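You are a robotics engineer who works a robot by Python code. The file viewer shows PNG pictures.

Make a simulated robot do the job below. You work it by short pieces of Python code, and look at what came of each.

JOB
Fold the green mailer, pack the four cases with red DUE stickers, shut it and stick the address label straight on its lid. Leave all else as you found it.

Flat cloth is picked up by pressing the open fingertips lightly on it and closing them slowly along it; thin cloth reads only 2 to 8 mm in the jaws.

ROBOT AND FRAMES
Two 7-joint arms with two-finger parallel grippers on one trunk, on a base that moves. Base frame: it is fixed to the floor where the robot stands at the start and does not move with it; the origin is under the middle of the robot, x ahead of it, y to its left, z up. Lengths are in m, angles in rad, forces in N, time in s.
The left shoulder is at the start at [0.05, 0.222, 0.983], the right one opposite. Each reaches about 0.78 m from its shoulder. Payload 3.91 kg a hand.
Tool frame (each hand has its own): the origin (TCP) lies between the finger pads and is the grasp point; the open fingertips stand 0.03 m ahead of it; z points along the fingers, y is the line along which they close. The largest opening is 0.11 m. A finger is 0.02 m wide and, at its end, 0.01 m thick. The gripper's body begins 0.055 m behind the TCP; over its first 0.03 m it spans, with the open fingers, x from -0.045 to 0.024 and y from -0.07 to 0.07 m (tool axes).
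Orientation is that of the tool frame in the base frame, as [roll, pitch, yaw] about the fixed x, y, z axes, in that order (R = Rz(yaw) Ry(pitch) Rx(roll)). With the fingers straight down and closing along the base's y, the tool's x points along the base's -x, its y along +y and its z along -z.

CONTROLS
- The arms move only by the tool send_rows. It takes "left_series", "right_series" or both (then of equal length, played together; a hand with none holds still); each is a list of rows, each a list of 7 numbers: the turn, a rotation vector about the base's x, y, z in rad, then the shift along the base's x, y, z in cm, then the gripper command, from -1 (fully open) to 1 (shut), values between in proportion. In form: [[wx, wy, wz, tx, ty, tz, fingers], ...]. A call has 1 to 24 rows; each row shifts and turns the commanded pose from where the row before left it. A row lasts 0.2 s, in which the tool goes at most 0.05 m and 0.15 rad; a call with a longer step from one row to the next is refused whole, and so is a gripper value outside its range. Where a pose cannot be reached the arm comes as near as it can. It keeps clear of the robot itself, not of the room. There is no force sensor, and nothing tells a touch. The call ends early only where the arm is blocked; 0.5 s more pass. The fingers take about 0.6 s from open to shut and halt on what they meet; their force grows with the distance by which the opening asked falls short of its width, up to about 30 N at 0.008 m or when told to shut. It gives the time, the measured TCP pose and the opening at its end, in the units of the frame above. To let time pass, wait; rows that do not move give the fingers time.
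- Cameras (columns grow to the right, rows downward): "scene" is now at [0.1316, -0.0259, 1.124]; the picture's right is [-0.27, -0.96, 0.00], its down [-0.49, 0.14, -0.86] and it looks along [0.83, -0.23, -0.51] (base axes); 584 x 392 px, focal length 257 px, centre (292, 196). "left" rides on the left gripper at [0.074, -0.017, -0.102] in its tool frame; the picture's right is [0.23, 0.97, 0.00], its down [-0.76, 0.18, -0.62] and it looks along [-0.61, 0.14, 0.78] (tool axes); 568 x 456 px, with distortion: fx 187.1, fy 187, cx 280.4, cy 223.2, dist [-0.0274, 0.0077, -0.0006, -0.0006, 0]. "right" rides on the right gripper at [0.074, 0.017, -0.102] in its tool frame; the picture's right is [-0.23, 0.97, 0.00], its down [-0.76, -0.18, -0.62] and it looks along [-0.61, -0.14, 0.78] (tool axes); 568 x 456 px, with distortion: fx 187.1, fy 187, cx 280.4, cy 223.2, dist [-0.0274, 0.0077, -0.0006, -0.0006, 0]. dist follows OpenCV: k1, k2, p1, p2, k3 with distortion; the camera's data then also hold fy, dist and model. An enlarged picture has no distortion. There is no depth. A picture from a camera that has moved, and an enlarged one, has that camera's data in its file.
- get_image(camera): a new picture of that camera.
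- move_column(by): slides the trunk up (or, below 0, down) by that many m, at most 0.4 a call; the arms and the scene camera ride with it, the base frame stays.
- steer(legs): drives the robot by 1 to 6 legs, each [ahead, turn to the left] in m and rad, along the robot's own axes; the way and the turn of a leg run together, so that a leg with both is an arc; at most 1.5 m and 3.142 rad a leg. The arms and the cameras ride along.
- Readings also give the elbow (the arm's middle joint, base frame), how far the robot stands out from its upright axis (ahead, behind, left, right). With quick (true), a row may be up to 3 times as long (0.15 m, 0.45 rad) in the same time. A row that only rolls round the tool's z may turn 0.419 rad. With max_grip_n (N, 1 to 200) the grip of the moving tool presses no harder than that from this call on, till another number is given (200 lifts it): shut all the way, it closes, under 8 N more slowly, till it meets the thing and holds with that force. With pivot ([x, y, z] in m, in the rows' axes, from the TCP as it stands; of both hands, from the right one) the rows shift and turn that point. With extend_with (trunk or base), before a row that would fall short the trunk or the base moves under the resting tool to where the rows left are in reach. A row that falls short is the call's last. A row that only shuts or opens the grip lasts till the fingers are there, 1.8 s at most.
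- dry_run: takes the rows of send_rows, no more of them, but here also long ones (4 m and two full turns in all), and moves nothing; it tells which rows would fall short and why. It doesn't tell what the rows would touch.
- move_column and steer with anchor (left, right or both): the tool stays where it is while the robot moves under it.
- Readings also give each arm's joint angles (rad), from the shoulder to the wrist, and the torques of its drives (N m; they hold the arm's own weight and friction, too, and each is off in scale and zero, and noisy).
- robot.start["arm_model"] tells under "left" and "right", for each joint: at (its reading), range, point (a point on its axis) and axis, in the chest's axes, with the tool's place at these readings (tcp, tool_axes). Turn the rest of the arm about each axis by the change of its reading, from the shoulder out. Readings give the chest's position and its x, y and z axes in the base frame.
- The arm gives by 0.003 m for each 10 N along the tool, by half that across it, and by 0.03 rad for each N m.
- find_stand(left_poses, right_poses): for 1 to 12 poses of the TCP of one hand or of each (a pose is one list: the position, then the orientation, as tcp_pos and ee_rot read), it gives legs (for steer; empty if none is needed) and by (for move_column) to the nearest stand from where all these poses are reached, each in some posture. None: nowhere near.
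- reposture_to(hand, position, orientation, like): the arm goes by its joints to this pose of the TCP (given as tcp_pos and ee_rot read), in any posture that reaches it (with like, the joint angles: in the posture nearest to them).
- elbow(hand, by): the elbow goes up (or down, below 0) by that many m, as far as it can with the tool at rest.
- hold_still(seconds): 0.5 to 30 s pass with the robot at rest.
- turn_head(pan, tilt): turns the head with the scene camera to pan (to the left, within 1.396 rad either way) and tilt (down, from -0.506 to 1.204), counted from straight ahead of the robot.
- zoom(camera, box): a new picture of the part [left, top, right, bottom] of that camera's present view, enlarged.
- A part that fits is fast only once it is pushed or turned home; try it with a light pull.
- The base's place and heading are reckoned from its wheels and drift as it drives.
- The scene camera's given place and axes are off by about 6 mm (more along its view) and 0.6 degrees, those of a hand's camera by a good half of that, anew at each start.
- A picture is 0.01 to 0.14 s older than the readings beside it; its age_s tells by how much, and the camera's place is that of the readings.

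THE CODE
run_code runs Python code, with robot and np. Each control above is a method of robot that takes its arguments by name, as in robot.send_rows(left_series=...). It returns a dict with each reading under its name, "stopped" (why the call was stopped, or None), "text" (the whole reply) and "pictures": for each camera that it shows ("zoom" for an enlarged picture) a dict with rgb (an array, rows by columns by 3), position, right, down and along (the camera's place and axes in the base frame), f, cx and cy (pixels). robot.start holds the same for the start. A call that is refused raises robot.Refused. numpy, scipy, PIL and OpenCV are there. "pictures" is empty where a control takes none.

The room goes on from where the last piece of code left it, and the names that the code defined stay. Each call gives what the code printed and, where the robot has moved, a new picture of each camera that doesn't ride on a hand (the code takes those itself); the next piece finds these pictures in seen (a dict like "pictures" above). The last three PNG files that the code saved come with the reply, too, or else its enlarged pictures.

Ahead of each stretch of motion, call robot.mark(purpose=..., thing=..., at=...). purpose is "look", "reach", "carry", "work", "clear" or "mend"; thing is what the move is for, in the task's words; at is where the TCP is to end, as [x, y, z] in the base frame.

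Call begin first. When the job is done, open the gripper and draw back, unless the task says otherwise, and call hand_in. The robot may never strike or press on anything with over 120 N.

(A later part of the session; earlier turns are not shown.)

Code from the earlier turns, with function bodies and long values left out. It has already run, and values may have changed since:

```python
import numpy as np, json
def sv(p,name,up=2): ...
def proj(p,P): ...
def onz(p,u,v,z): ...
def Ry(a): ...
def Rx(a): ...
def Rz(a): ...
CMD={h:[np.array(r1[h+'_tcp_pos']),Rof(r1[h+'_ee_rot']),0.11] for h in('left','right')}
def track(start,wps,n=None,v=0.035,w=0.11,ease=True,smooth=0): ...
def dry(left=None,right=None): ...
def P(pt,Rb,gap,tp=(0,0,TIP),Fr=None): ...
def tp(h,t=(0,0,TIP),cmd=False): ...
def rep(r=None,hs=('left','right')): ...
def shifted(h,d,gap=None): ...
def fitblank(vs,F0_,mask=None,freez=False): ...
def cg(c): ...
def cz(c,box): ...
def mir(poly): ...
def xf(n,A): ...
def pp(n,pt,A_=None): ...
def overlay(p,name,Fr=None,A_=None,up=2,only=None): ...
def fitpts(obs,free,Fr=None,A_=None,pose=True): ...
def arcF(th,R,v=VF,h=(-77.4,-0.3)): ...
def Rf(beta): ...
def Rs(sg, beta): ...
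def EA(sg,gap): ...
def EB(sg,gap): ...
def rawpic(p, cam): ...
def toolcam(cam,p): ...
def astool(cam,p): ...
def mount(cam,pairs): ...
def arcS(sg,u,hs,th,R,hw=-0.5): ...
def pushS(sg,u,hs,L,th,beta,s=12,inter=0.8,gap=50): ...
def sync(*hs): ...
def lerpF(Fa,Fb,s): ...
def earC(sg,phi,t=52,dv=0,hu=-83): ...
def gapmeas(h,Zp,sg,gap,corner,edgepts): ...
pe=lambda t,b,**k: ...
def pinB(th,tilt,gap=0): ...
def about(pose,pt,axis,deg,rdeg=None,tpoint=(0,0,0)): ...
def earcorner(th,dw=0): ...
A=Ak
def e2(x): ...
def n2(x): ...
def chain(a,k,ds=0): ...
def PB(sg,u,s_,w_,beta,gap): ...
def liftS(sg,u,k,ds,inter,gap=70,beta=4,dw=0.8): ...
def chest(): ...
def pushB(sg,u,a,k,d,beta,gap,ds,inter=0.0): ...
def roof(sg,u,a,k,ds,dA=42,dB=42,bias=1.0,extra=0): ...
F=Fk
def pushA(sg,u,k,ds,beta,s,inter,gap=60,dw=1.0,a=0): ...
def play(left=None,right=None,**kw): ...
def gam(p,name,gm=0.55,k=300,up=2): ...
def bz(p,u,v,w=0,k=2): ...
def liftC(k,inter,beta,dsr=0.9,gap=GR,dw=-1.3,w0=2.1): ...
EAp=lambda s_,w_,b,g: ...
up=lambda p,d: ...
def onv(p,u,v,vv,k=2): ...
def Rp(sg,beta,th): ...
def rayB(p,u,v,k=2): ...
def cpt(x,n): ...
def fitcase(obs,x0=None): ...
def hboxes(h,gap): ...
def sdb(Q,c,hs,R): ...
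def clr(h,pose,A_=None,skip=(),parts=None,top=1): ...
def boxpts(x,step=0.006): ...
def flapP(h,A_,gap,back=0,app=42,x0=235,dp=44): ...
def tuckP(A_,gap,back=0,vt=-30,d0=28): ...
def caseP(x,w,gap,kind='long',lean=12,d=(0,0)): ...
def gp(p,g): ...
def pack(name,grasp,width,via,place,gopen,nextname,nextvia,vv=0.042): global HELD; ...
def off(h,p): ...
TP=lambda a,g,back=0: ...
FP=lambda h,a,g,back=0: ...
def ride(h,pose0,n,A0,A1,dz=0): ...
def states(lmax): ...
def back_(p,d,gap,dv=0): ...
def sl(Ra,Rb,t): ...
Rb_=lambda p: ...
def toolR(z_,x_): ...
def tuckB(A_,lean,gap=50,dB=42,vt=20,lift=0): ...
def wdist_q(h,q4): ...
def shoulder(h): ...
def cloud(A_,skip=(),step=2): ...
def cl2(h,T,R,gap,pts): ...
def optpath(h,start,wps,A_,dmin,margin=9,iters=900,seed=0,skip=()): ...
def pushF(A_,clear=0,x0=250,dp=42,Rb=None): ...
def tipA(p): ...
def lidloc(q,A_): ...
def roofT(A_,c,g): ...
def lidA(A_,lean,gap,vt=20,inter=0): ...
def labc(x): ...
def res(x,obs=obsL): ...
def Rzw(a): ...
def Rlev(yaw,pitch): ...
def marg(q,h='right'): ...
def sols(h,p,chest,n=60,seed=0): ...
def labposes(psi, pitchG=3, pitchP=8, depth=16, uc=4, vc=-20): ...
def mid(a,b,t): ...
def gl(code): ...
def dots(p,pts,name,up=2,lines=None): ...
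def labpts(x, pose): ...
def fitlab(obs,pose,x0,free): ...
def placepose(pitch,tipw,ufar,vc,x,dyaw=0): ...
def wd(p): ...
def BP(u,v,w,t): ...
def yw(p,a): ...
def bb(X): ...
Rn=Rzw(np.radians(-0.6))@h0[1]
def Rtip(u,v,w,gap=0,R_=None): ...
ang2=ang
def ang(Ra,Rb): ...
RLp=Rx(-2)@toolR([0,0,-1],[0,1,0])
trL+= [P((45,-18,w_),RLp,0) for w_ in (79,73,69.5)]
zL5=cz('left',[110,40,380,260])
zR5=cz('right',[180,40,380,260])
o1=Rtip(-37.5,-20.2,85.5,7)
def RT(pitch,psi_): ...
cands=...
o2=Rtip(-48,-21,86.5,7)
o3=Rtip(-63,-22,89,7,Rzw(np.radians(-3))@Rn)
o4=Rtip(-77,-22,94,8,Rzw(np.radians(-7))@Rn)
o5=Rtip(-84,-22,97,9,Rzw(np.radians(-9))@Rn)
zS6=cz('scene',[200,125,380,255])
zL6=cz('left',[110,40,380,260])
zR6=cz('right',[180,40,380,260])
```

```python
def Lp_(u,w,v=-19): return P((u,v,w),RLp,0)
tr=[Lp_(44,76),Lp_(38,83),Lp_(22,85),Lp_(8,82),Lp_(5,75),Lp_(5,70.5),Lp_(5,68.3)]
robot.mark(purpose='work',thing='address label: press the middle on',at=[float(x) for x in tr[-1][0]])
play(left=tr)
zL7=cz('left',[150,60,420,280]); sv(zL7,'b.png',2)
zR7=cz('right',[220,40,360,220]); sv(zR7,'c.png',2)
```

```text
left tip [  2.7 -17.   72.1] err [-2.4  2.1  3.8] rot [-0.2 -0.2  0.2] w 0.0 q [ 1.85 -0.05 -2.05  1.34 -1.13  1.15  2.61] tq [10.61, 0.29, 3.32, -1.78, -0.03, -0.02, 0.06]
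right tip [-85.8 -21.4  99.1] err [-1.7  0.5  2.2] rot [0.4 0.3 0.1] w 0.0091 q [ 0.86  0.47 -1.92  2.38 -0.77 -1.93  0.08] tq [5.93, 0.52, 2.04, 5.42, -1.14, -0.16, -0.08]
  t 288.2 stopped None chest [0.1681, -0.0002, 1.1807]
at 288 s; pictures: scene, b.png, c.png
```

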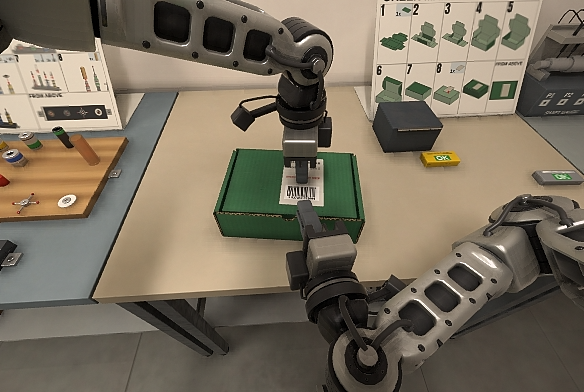

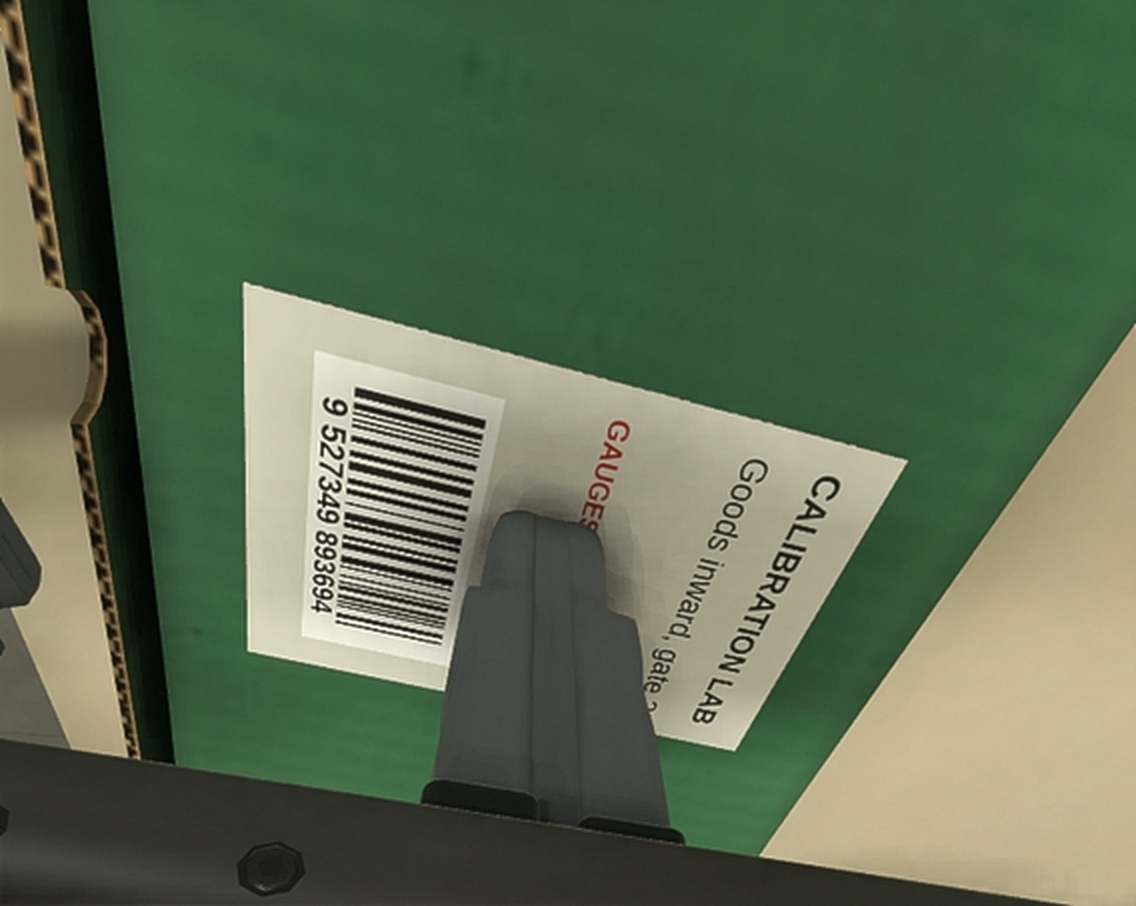

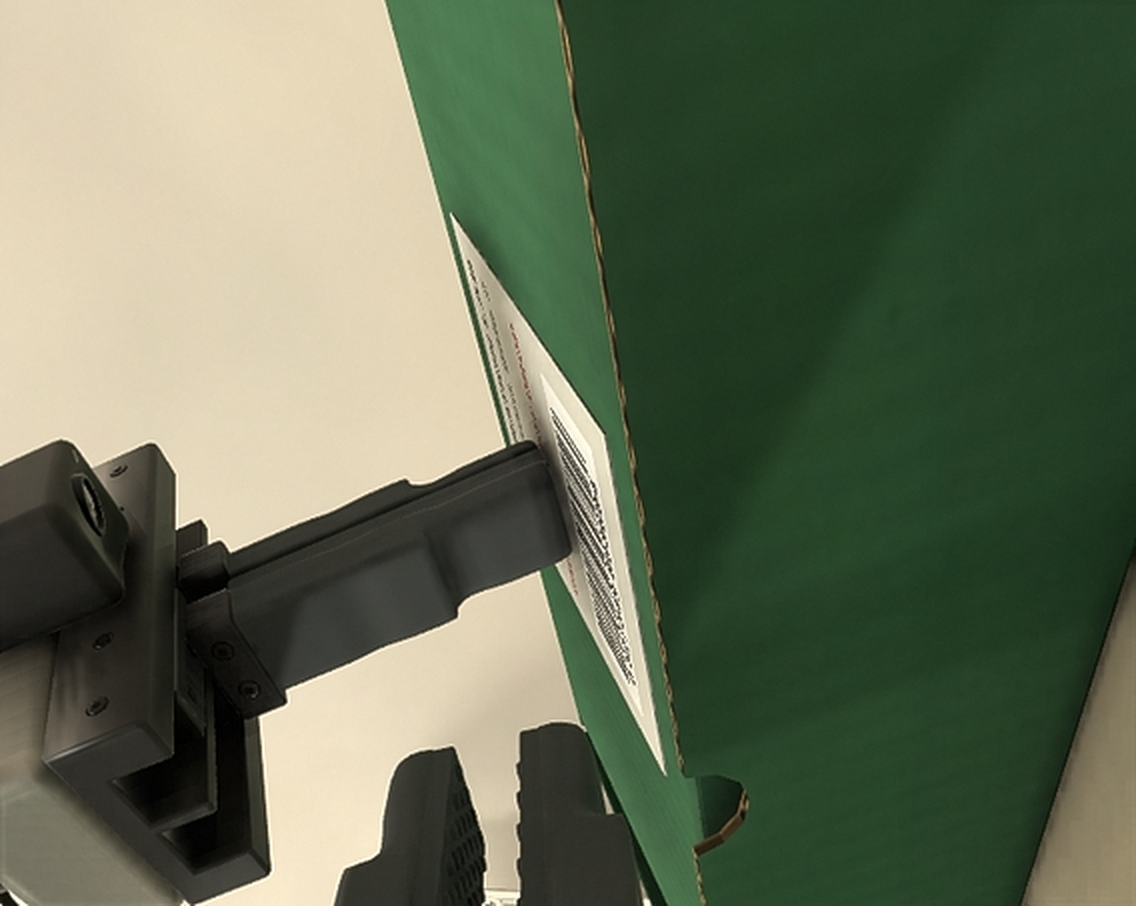

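```python
tr=[Lp_(5,75),Lp_(-1,82),Lp_(-16,84),Lp_(-30,81),Lp_(-33,74),Lp_(-33,69),Lp_(-33,66.5)]
robot.mark(purpose='work',thing='address label: press the near end on',at=[float(x) for x in tr[-1][0]])
play(left=tr)
zL8=cz('left',[170,60,440,280]); sv(zL8,'b.png',2)
zR8=cz('right',[220,40,360,220]); sv(zR8,'c.png',2)
```

```text
left tip [-34.2 -17.4  70.5] err [-1.3  1.6  4. ] rot [-0.1 -0.2  0.2] w 0.0 q [ 1.91 -0.01 -2.06  1.53 -1.16  1.09  2.74] tq [8.82, 0.3, 2.86, -1.52, -0.14, -0.29, 0.01]
right tip [-85.8 -21.3  99.2] err [-1.7  0.6  2.3] rot [0.4 0.3 0.1] w 0.0091 q [ 0.86  0.47 -1.92  2.38 -0.77 -1.93  0.08] tq [5.96, 0.87, 2.07, 5.37, -1.15, -0.16, -0.07]
  t 289.8 stopped None chest [0.1681, -0.0001, 1.1808]
at 290 s; pictures: scene, b.png, c.png
```

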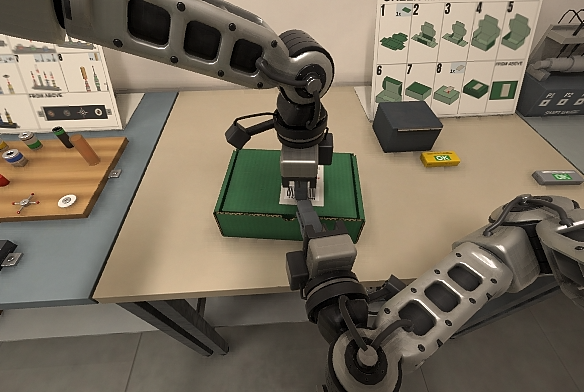

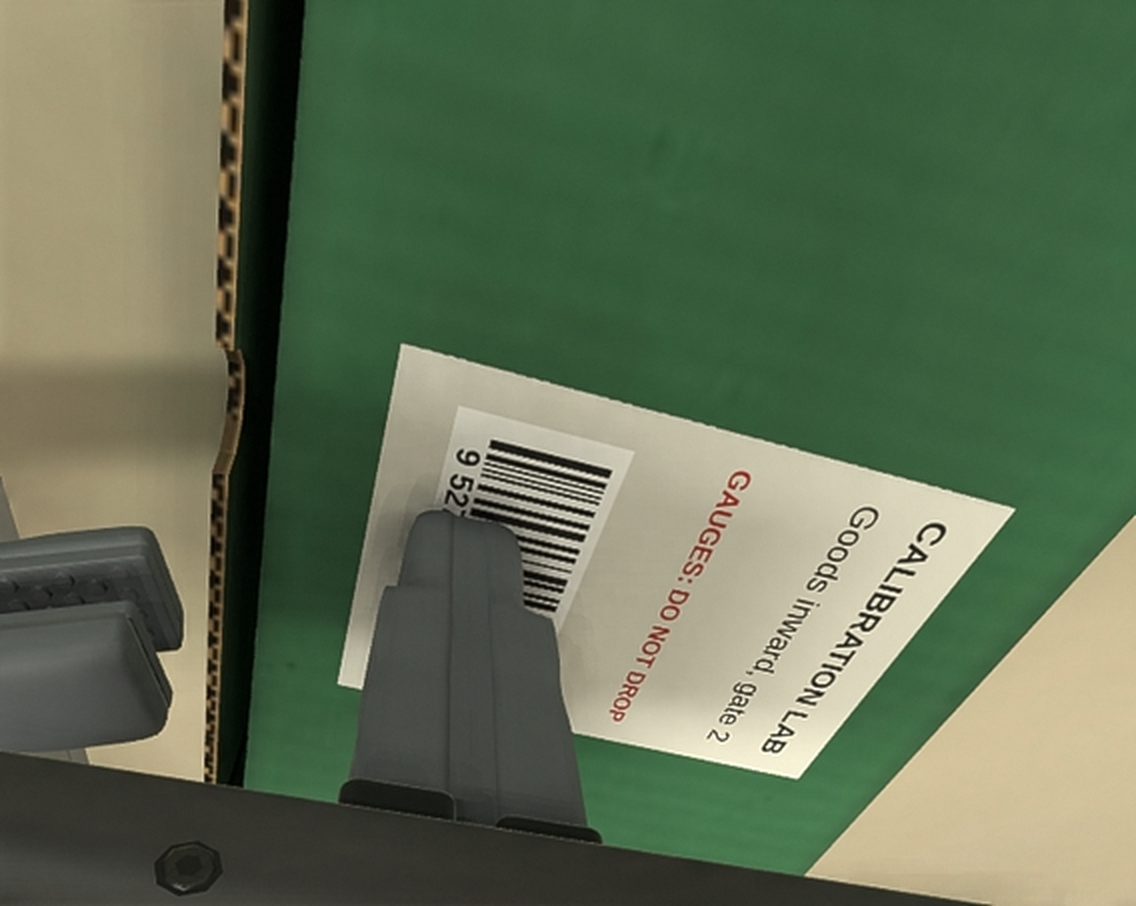

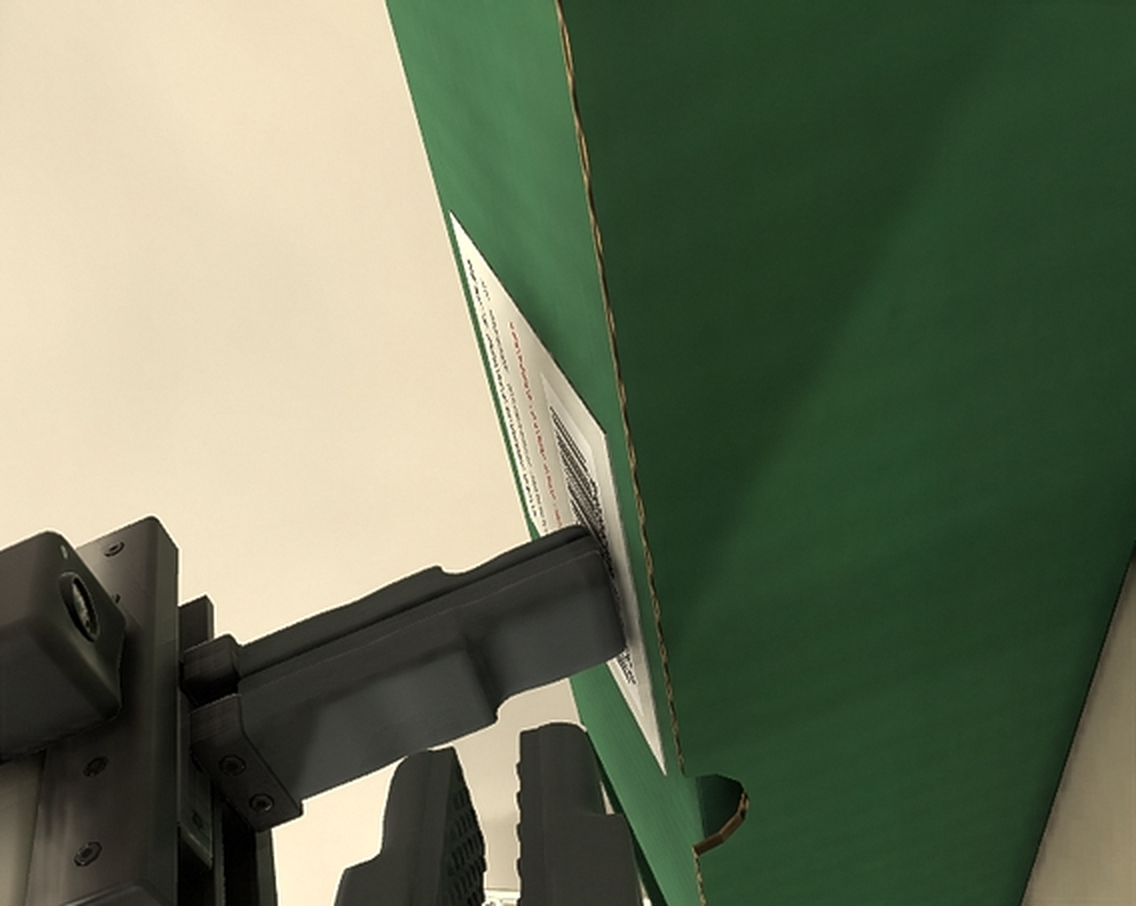

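```python
zS8=cz('scene',[200,125,380,255])
tr=[Lp_(-33,68.3),Lp_(-33,69.3),Lp_(-33,69.3,-16),Lp_(-33,69.3,-13),Lp_(-33,69.3,-11)]
robot.mark(purpose='work',thing='address label: light stroke to check that it holds',at=[float(x) for x in tr[-1][0]])
play(left=tr)
zL9=cz('left',[170,60,440,280]); sv(zL9,'b.png',2)
zR9=cz('right',[220,40,360,220]); sv(zR9,'c.png',2)
zS9=cz('scene',[200,125,380,255]); sv(zS9,'a.png',2)
```

```text
left tip [-35.2 -10.7  71.5] err [-2.3  0.5  2.2] rot [-0.3 -0.1  0. ] w 0.0 q [ 1.91  0.01 -2.06  1.55 -1.17  1.08  2.73] tq [11.67, 2.28, 3.59, -1.27, -0.13, 0.44, 0.06]
right tip [-85.3 -21.5  98.8] err [-1.3  0.4  1.9] rot [0.4 0.3 0.2] w 0.0091 q [ 0.86  0.47 -1.92  2.38 -0.77 -1.93  0.07] tq [6.37, 0.8, 2.09, 5.79, -1.09, -0.18, -0.12]
  t 291.1 stopped None chest [0.1686, -0.0005, 1.1805]
at 291 s; pictures: scene, b.png, c.png, a.png
```

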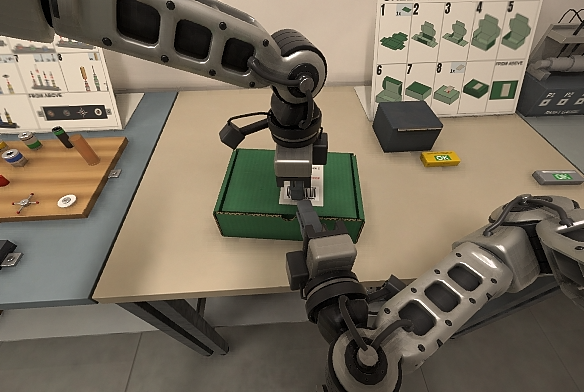

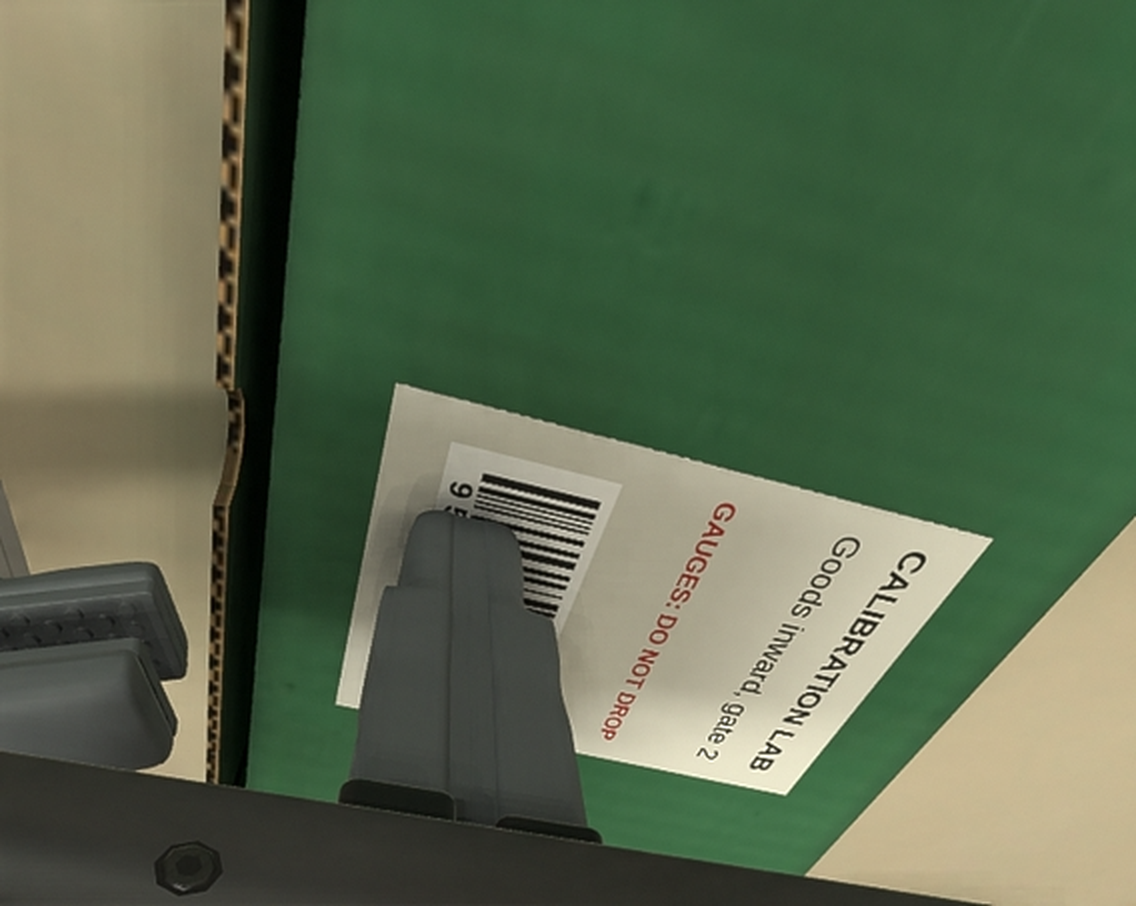

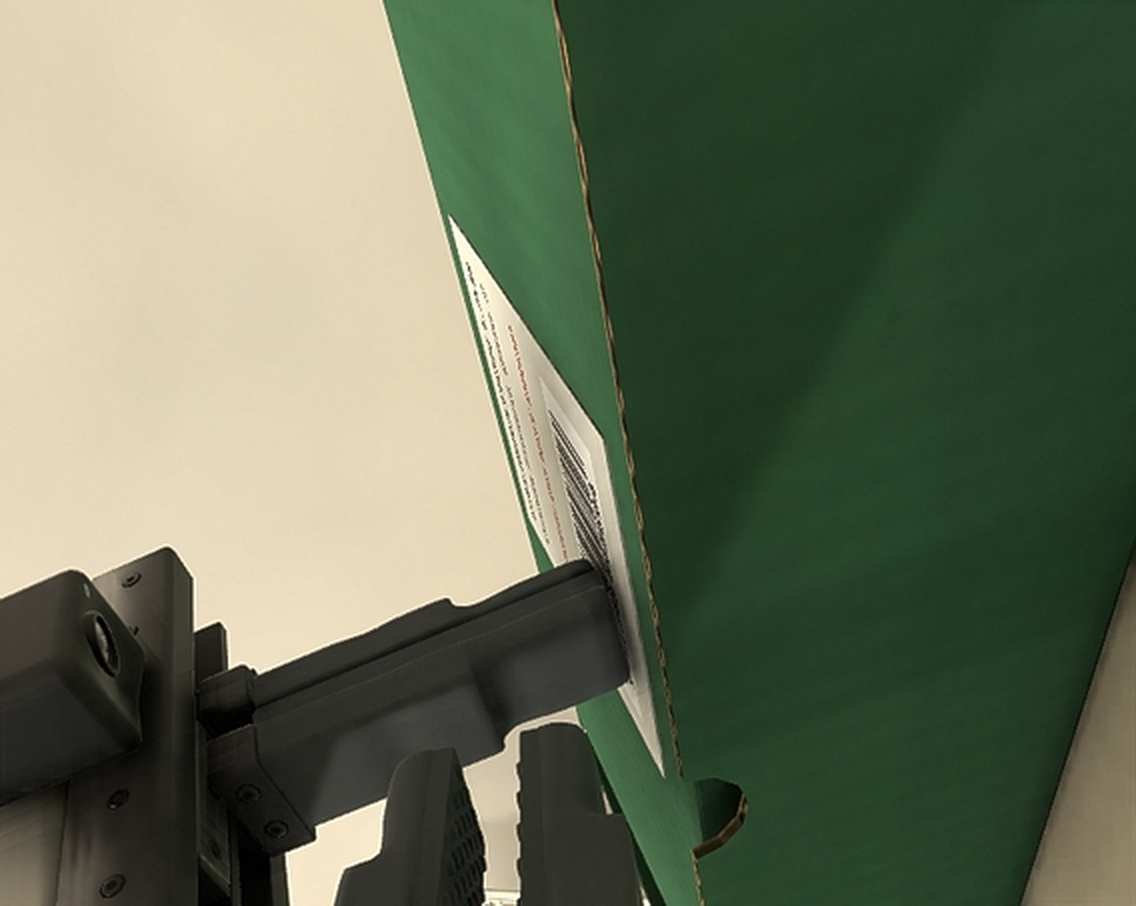

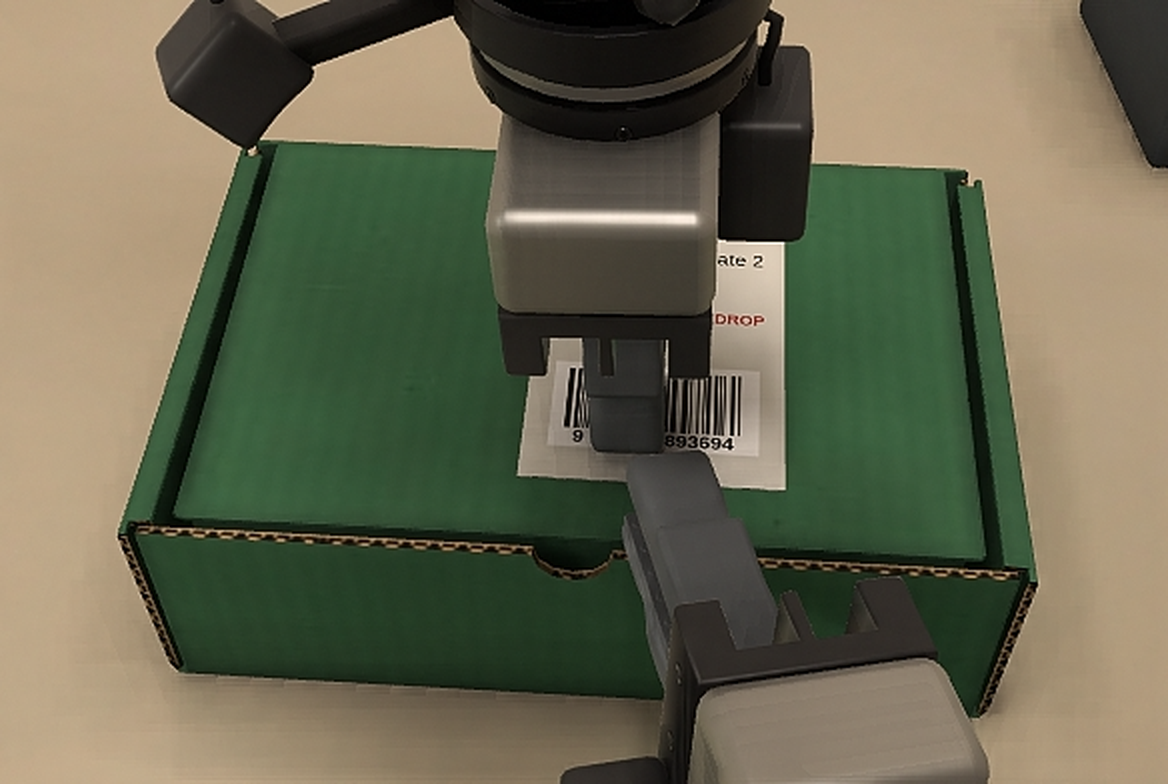

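```python
Lf=P((-20,150,185),Rx(-15)@toolR([0,0,-1],[0,1,0]),90)
trL=track(CMD['left'],[Lp_(-33,90,-9),P((-30,35,135),Rx(-6)@toolR([0,0,-1],[0,1,0]),30),Lf],n=10,smooth=1)
Rf=Rtip(-96,-18,128,60,RT(16,11))
trR=[CMD['right']]*3+track(CMD['right'],[Rf],n=7)
print([round(wd(p)) for p in trR]); print([clr('right',p)[0] for p in trR]); print([bb(p[0]) for p in trL[:5]])
dry(left=trL,right=trR)
```

```text
[256, 256, 256, 254, 249, 244, 239, 236, 232, 231]
[(10.5, 'f+', 'front'), (10.5, 'f+', 'front'), (10.5, 'f+', 'front'), (11.6, 'f+', 'front'), (14.4, 'f+', 'front'), (17.5, 'f+', 'front'), (21.0, 'f+', 'front'), (24.8, 'f+', 'front'), (28.8, 'f+', 'front'), (30.7, 'f+', 'front')]
[array([-32.9,  -7. , 108.1]), array([-32.3,   2.3, 124. ]), array([-31.3,  17.9, 141.5]), array([-30. ,  36.9, 157.1]), array([-28.3,  58.2, 169.1])]
every row is in reach
at 291 s; pictures: scene
```

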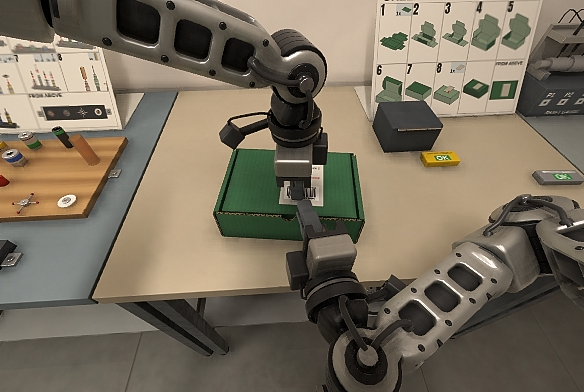

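```python
Rf=Rtip(-93,-14,124,56,RT(15,10))
trR=[CMD['right']]*3+track(CMD['right'],[Rf],n=7)
robot.mark(purpose='clear',thing='mailer with its address label',at=[float(x) for x in Lf[0]])
play(left=trL,right=trR)
zR10=cz('right',[200,20,380,240]); sv(zR10,'c.png',2)
robot.mark(purpose='clear',thing='mailer',at=[float(x) for x in Rf[0]+np.array([-0.1,0,0])])
r_=robot.steer(legs=[[-0.10,0.0]]); print(r_['stopped'],r_['robot x, y, heading'],r_['left_grip_width'],r_['right_grip_width'])
zF=cz('scene',[200,90,380,215]); sv(zF,'a.png',2)
pF=cg('scene'); sv(pF,'b.png',2)
```

```text
left tip [-21.5 152.4 184.6] err [-1.5  2.4 -0.4] rot [-0.1 -0.   0.1] w 0.0898 q [ 2.04  0.62 -1.96  1.67 -1.    1.27  2.29] tq [11.98, -0.48, 6.02, -1.65, 0.21, -0.24, -0.04]
right tip [-93.  -14.6 125.2] err [-0.  -0.6  1.2] rot [-0.   0.   0.1] w 0.0559 q [ 0.65  0.34 -1.62  2.43 -0.75 -2.01 -0.31] tq [6.11, 0.2, 2.06, 5.88, -0.87, 0.09, -0.16]
  t 293.6 stopped None chest [0.1685, -0.0004, 1.1807]
None [0.0693, 0.0017, -0.001] 0.0898 0.0559
at 295 s; pictures: scene, c.png, a.png, b.png
```

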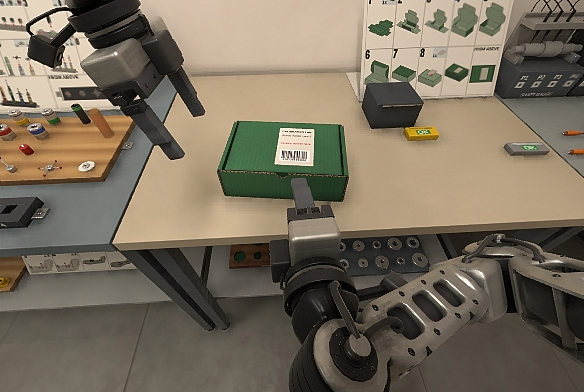

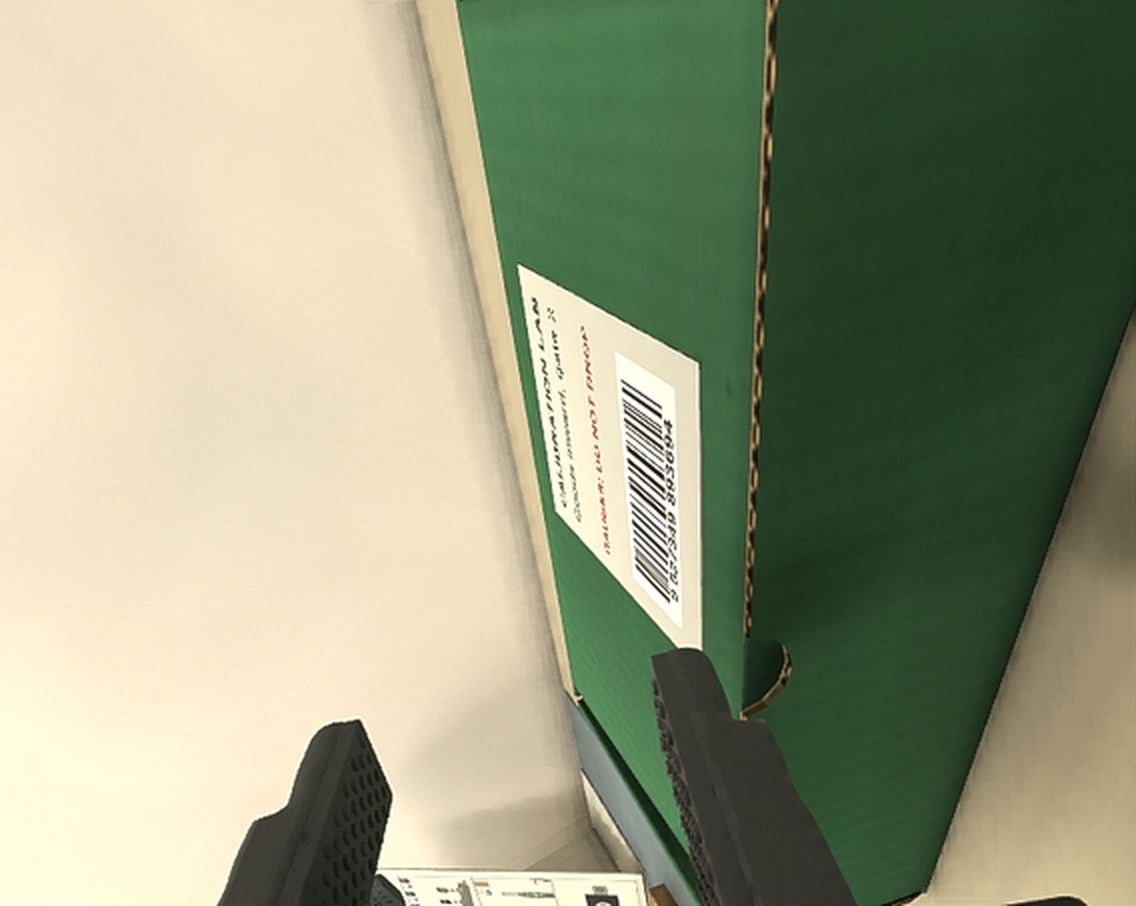

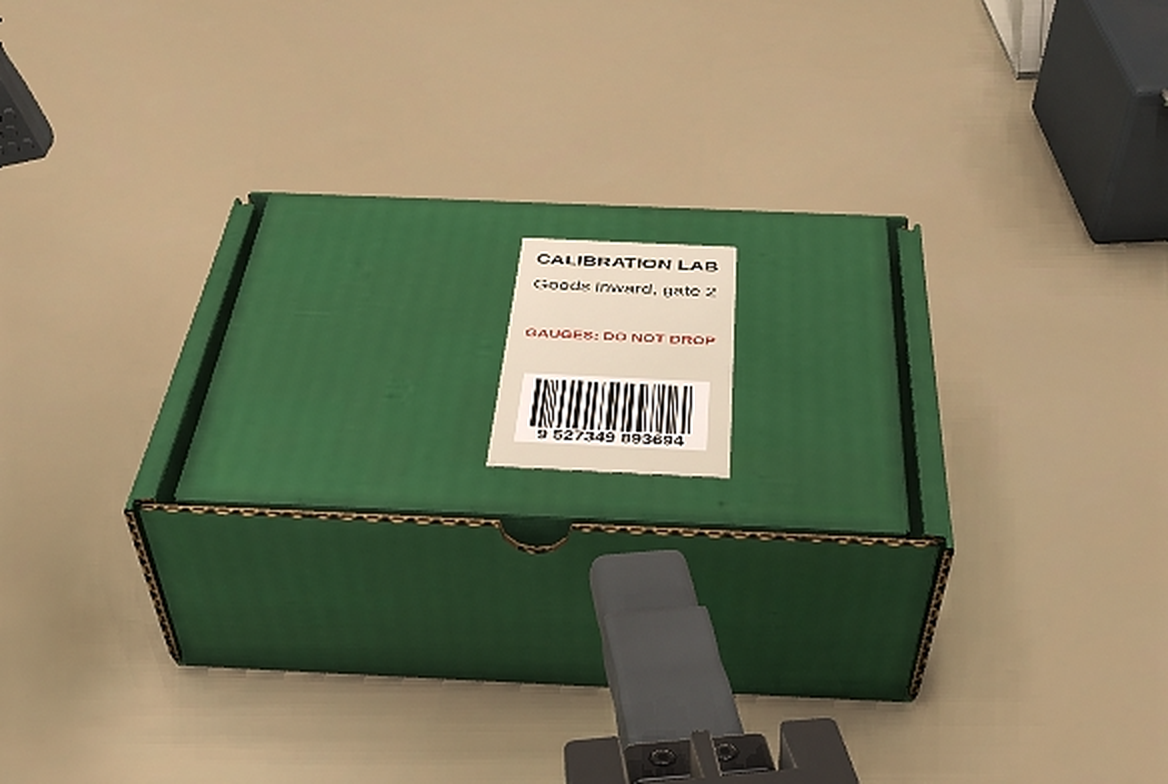

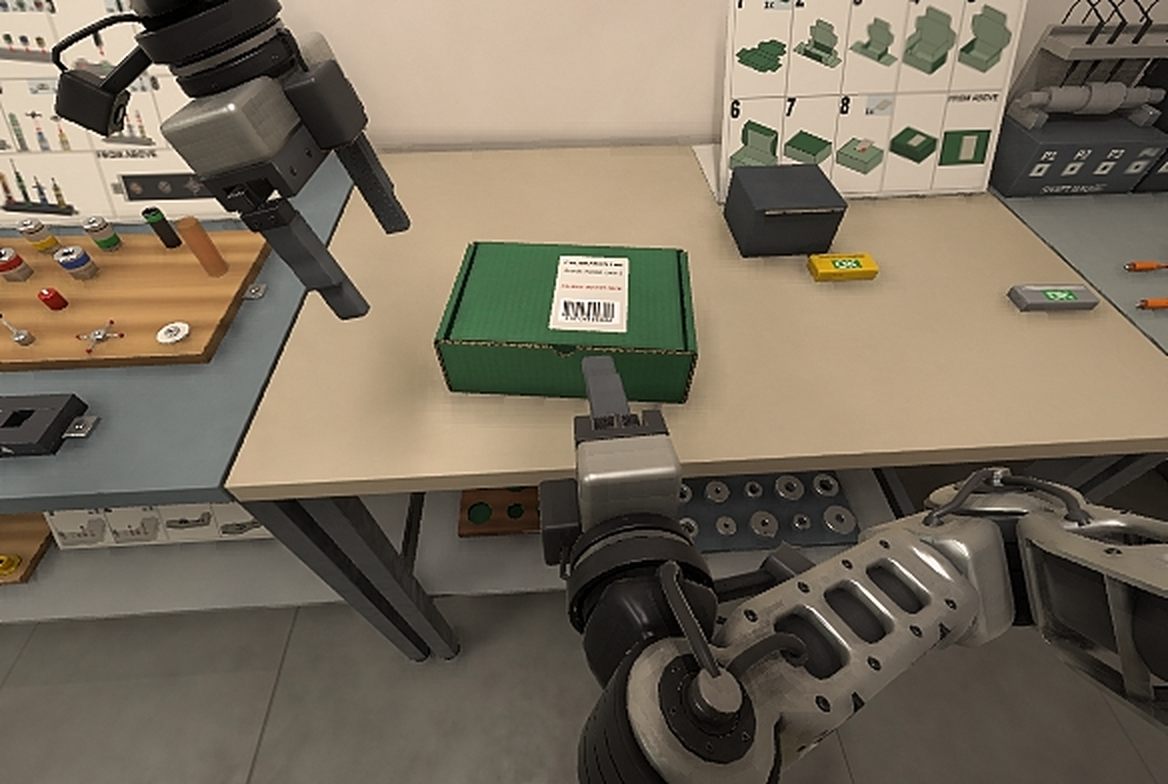

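```python
lid_b=[bz(zF,268,194,73),bz(zF,887,216,73)]; lid_f=[bz(zF,175,499,68.5),bz(zF,907,531,68.5)]
lab_b=[bz(zF,523,238,72.8),bz(zF,736,247,72.8)]; lab_f=[bz(zF,486,465,69.5),bz(zF,729,478,69.5)]
print('lid back',ang2(*lid_b),'lid front',ang2(*lid_f),'label back',ang2(*lab_b),'label front',ang2(*lab_f))
print(lid_b,lid_f,lab_b,lab_f)
p0=robot.start['pictures']['scene']; sv(p0,'a.png',2)
zO=cz('scene',[350,70,570,180]); sv(zO,'b.png',2)
for nm,(u_,v_,z_) in {'yOK':(422,132,0.880),'gOK':(528,147.5,0.877),'disp':(370.5,127.5,0.8635)}.items():
    X=onz(pF,u_,v_,z_); print(nm,np.round(X,3),'in start picture at',np.round(np.ravel(proj(p0,X))[:2]*2))
```

```text
lid back 0.05 lid front 0.0 label back -0.53 label front -0.91
[array([ 83.8, 113.4,  73. ]), array([  84. , -112.6,   73. ])] [array([-71. , 112.9,  68.5]), array([ -71. , -111.2,   68.5])] [array([63. , 17.5, 72.8]), array([ 62.3, -58.3,  72.8])] [array([-51.1,  18.7,  69.5]), array([-52.3, -57.2,  69.5])]
yOK [ 0.695 -0.41   0.88 ] in start picture at [748. 301.]
gOK [ 0.607 -0.641  0.877] in start picture at [943. 309.]
disp [ 0.753 -0.296  0.864] in start picture at [650. 306.]
at 295 s; pictures: a.png, b.png
```

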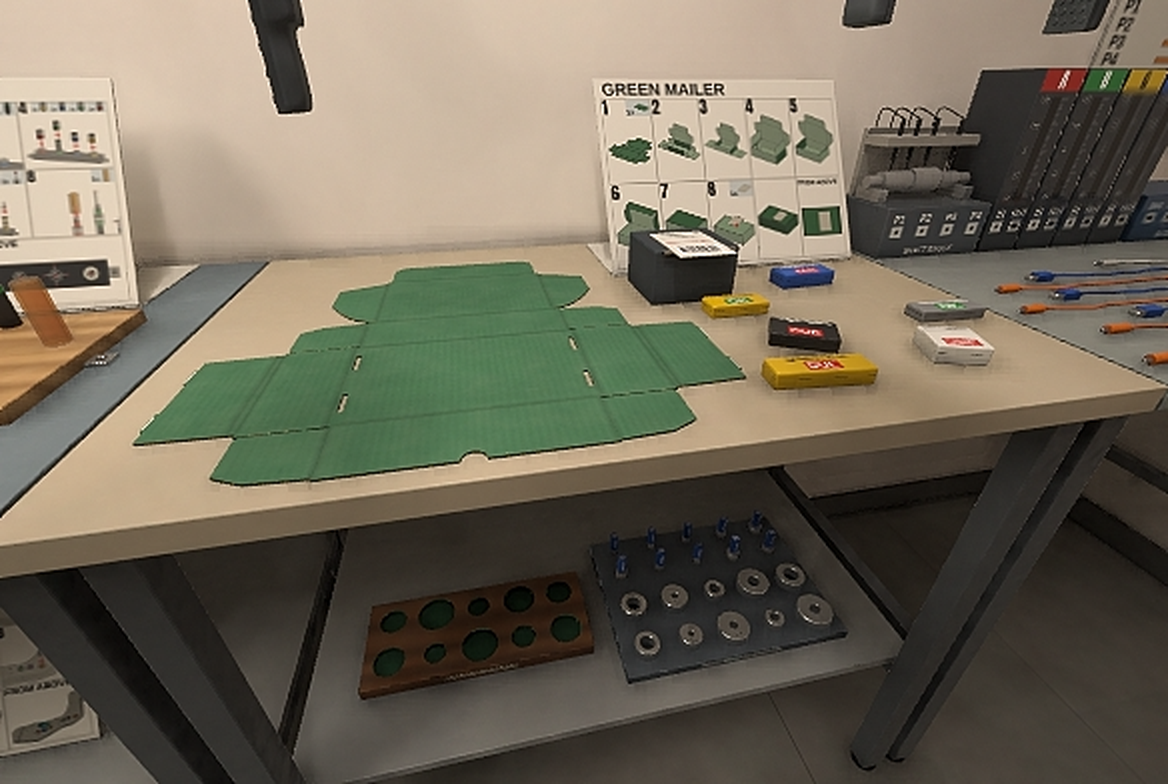

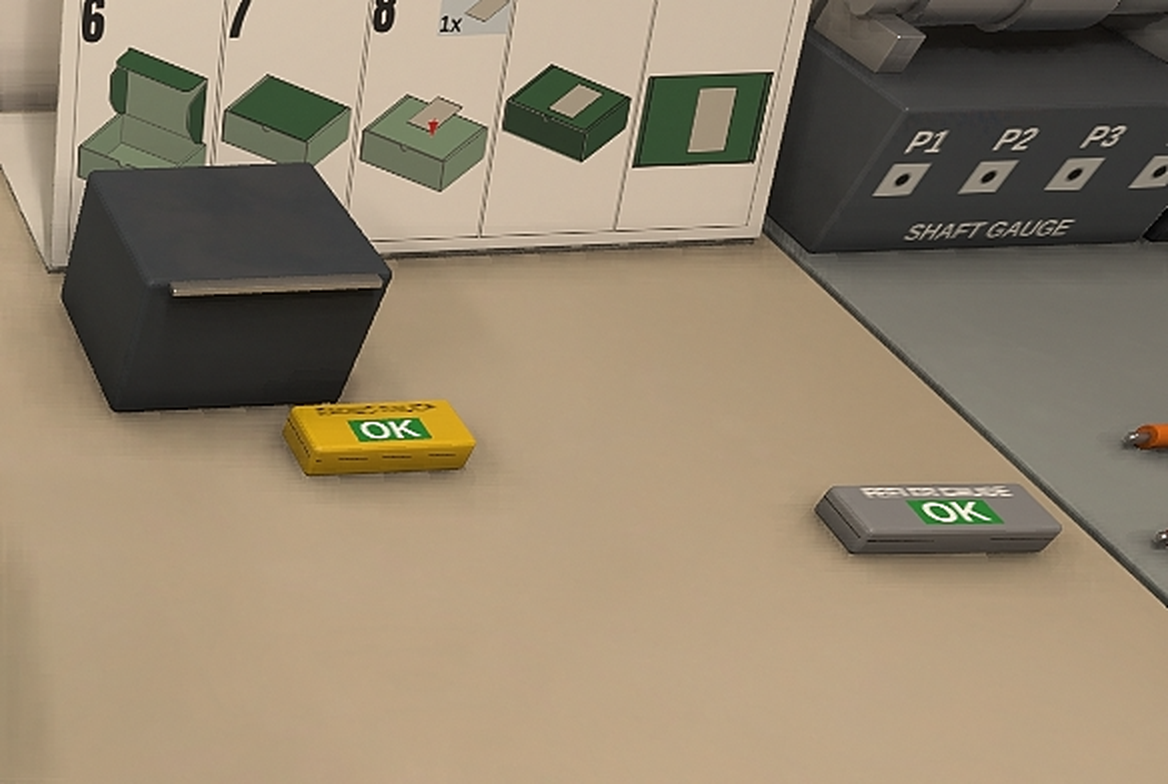

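Request:
hand_in()

```text
Handed in.
```

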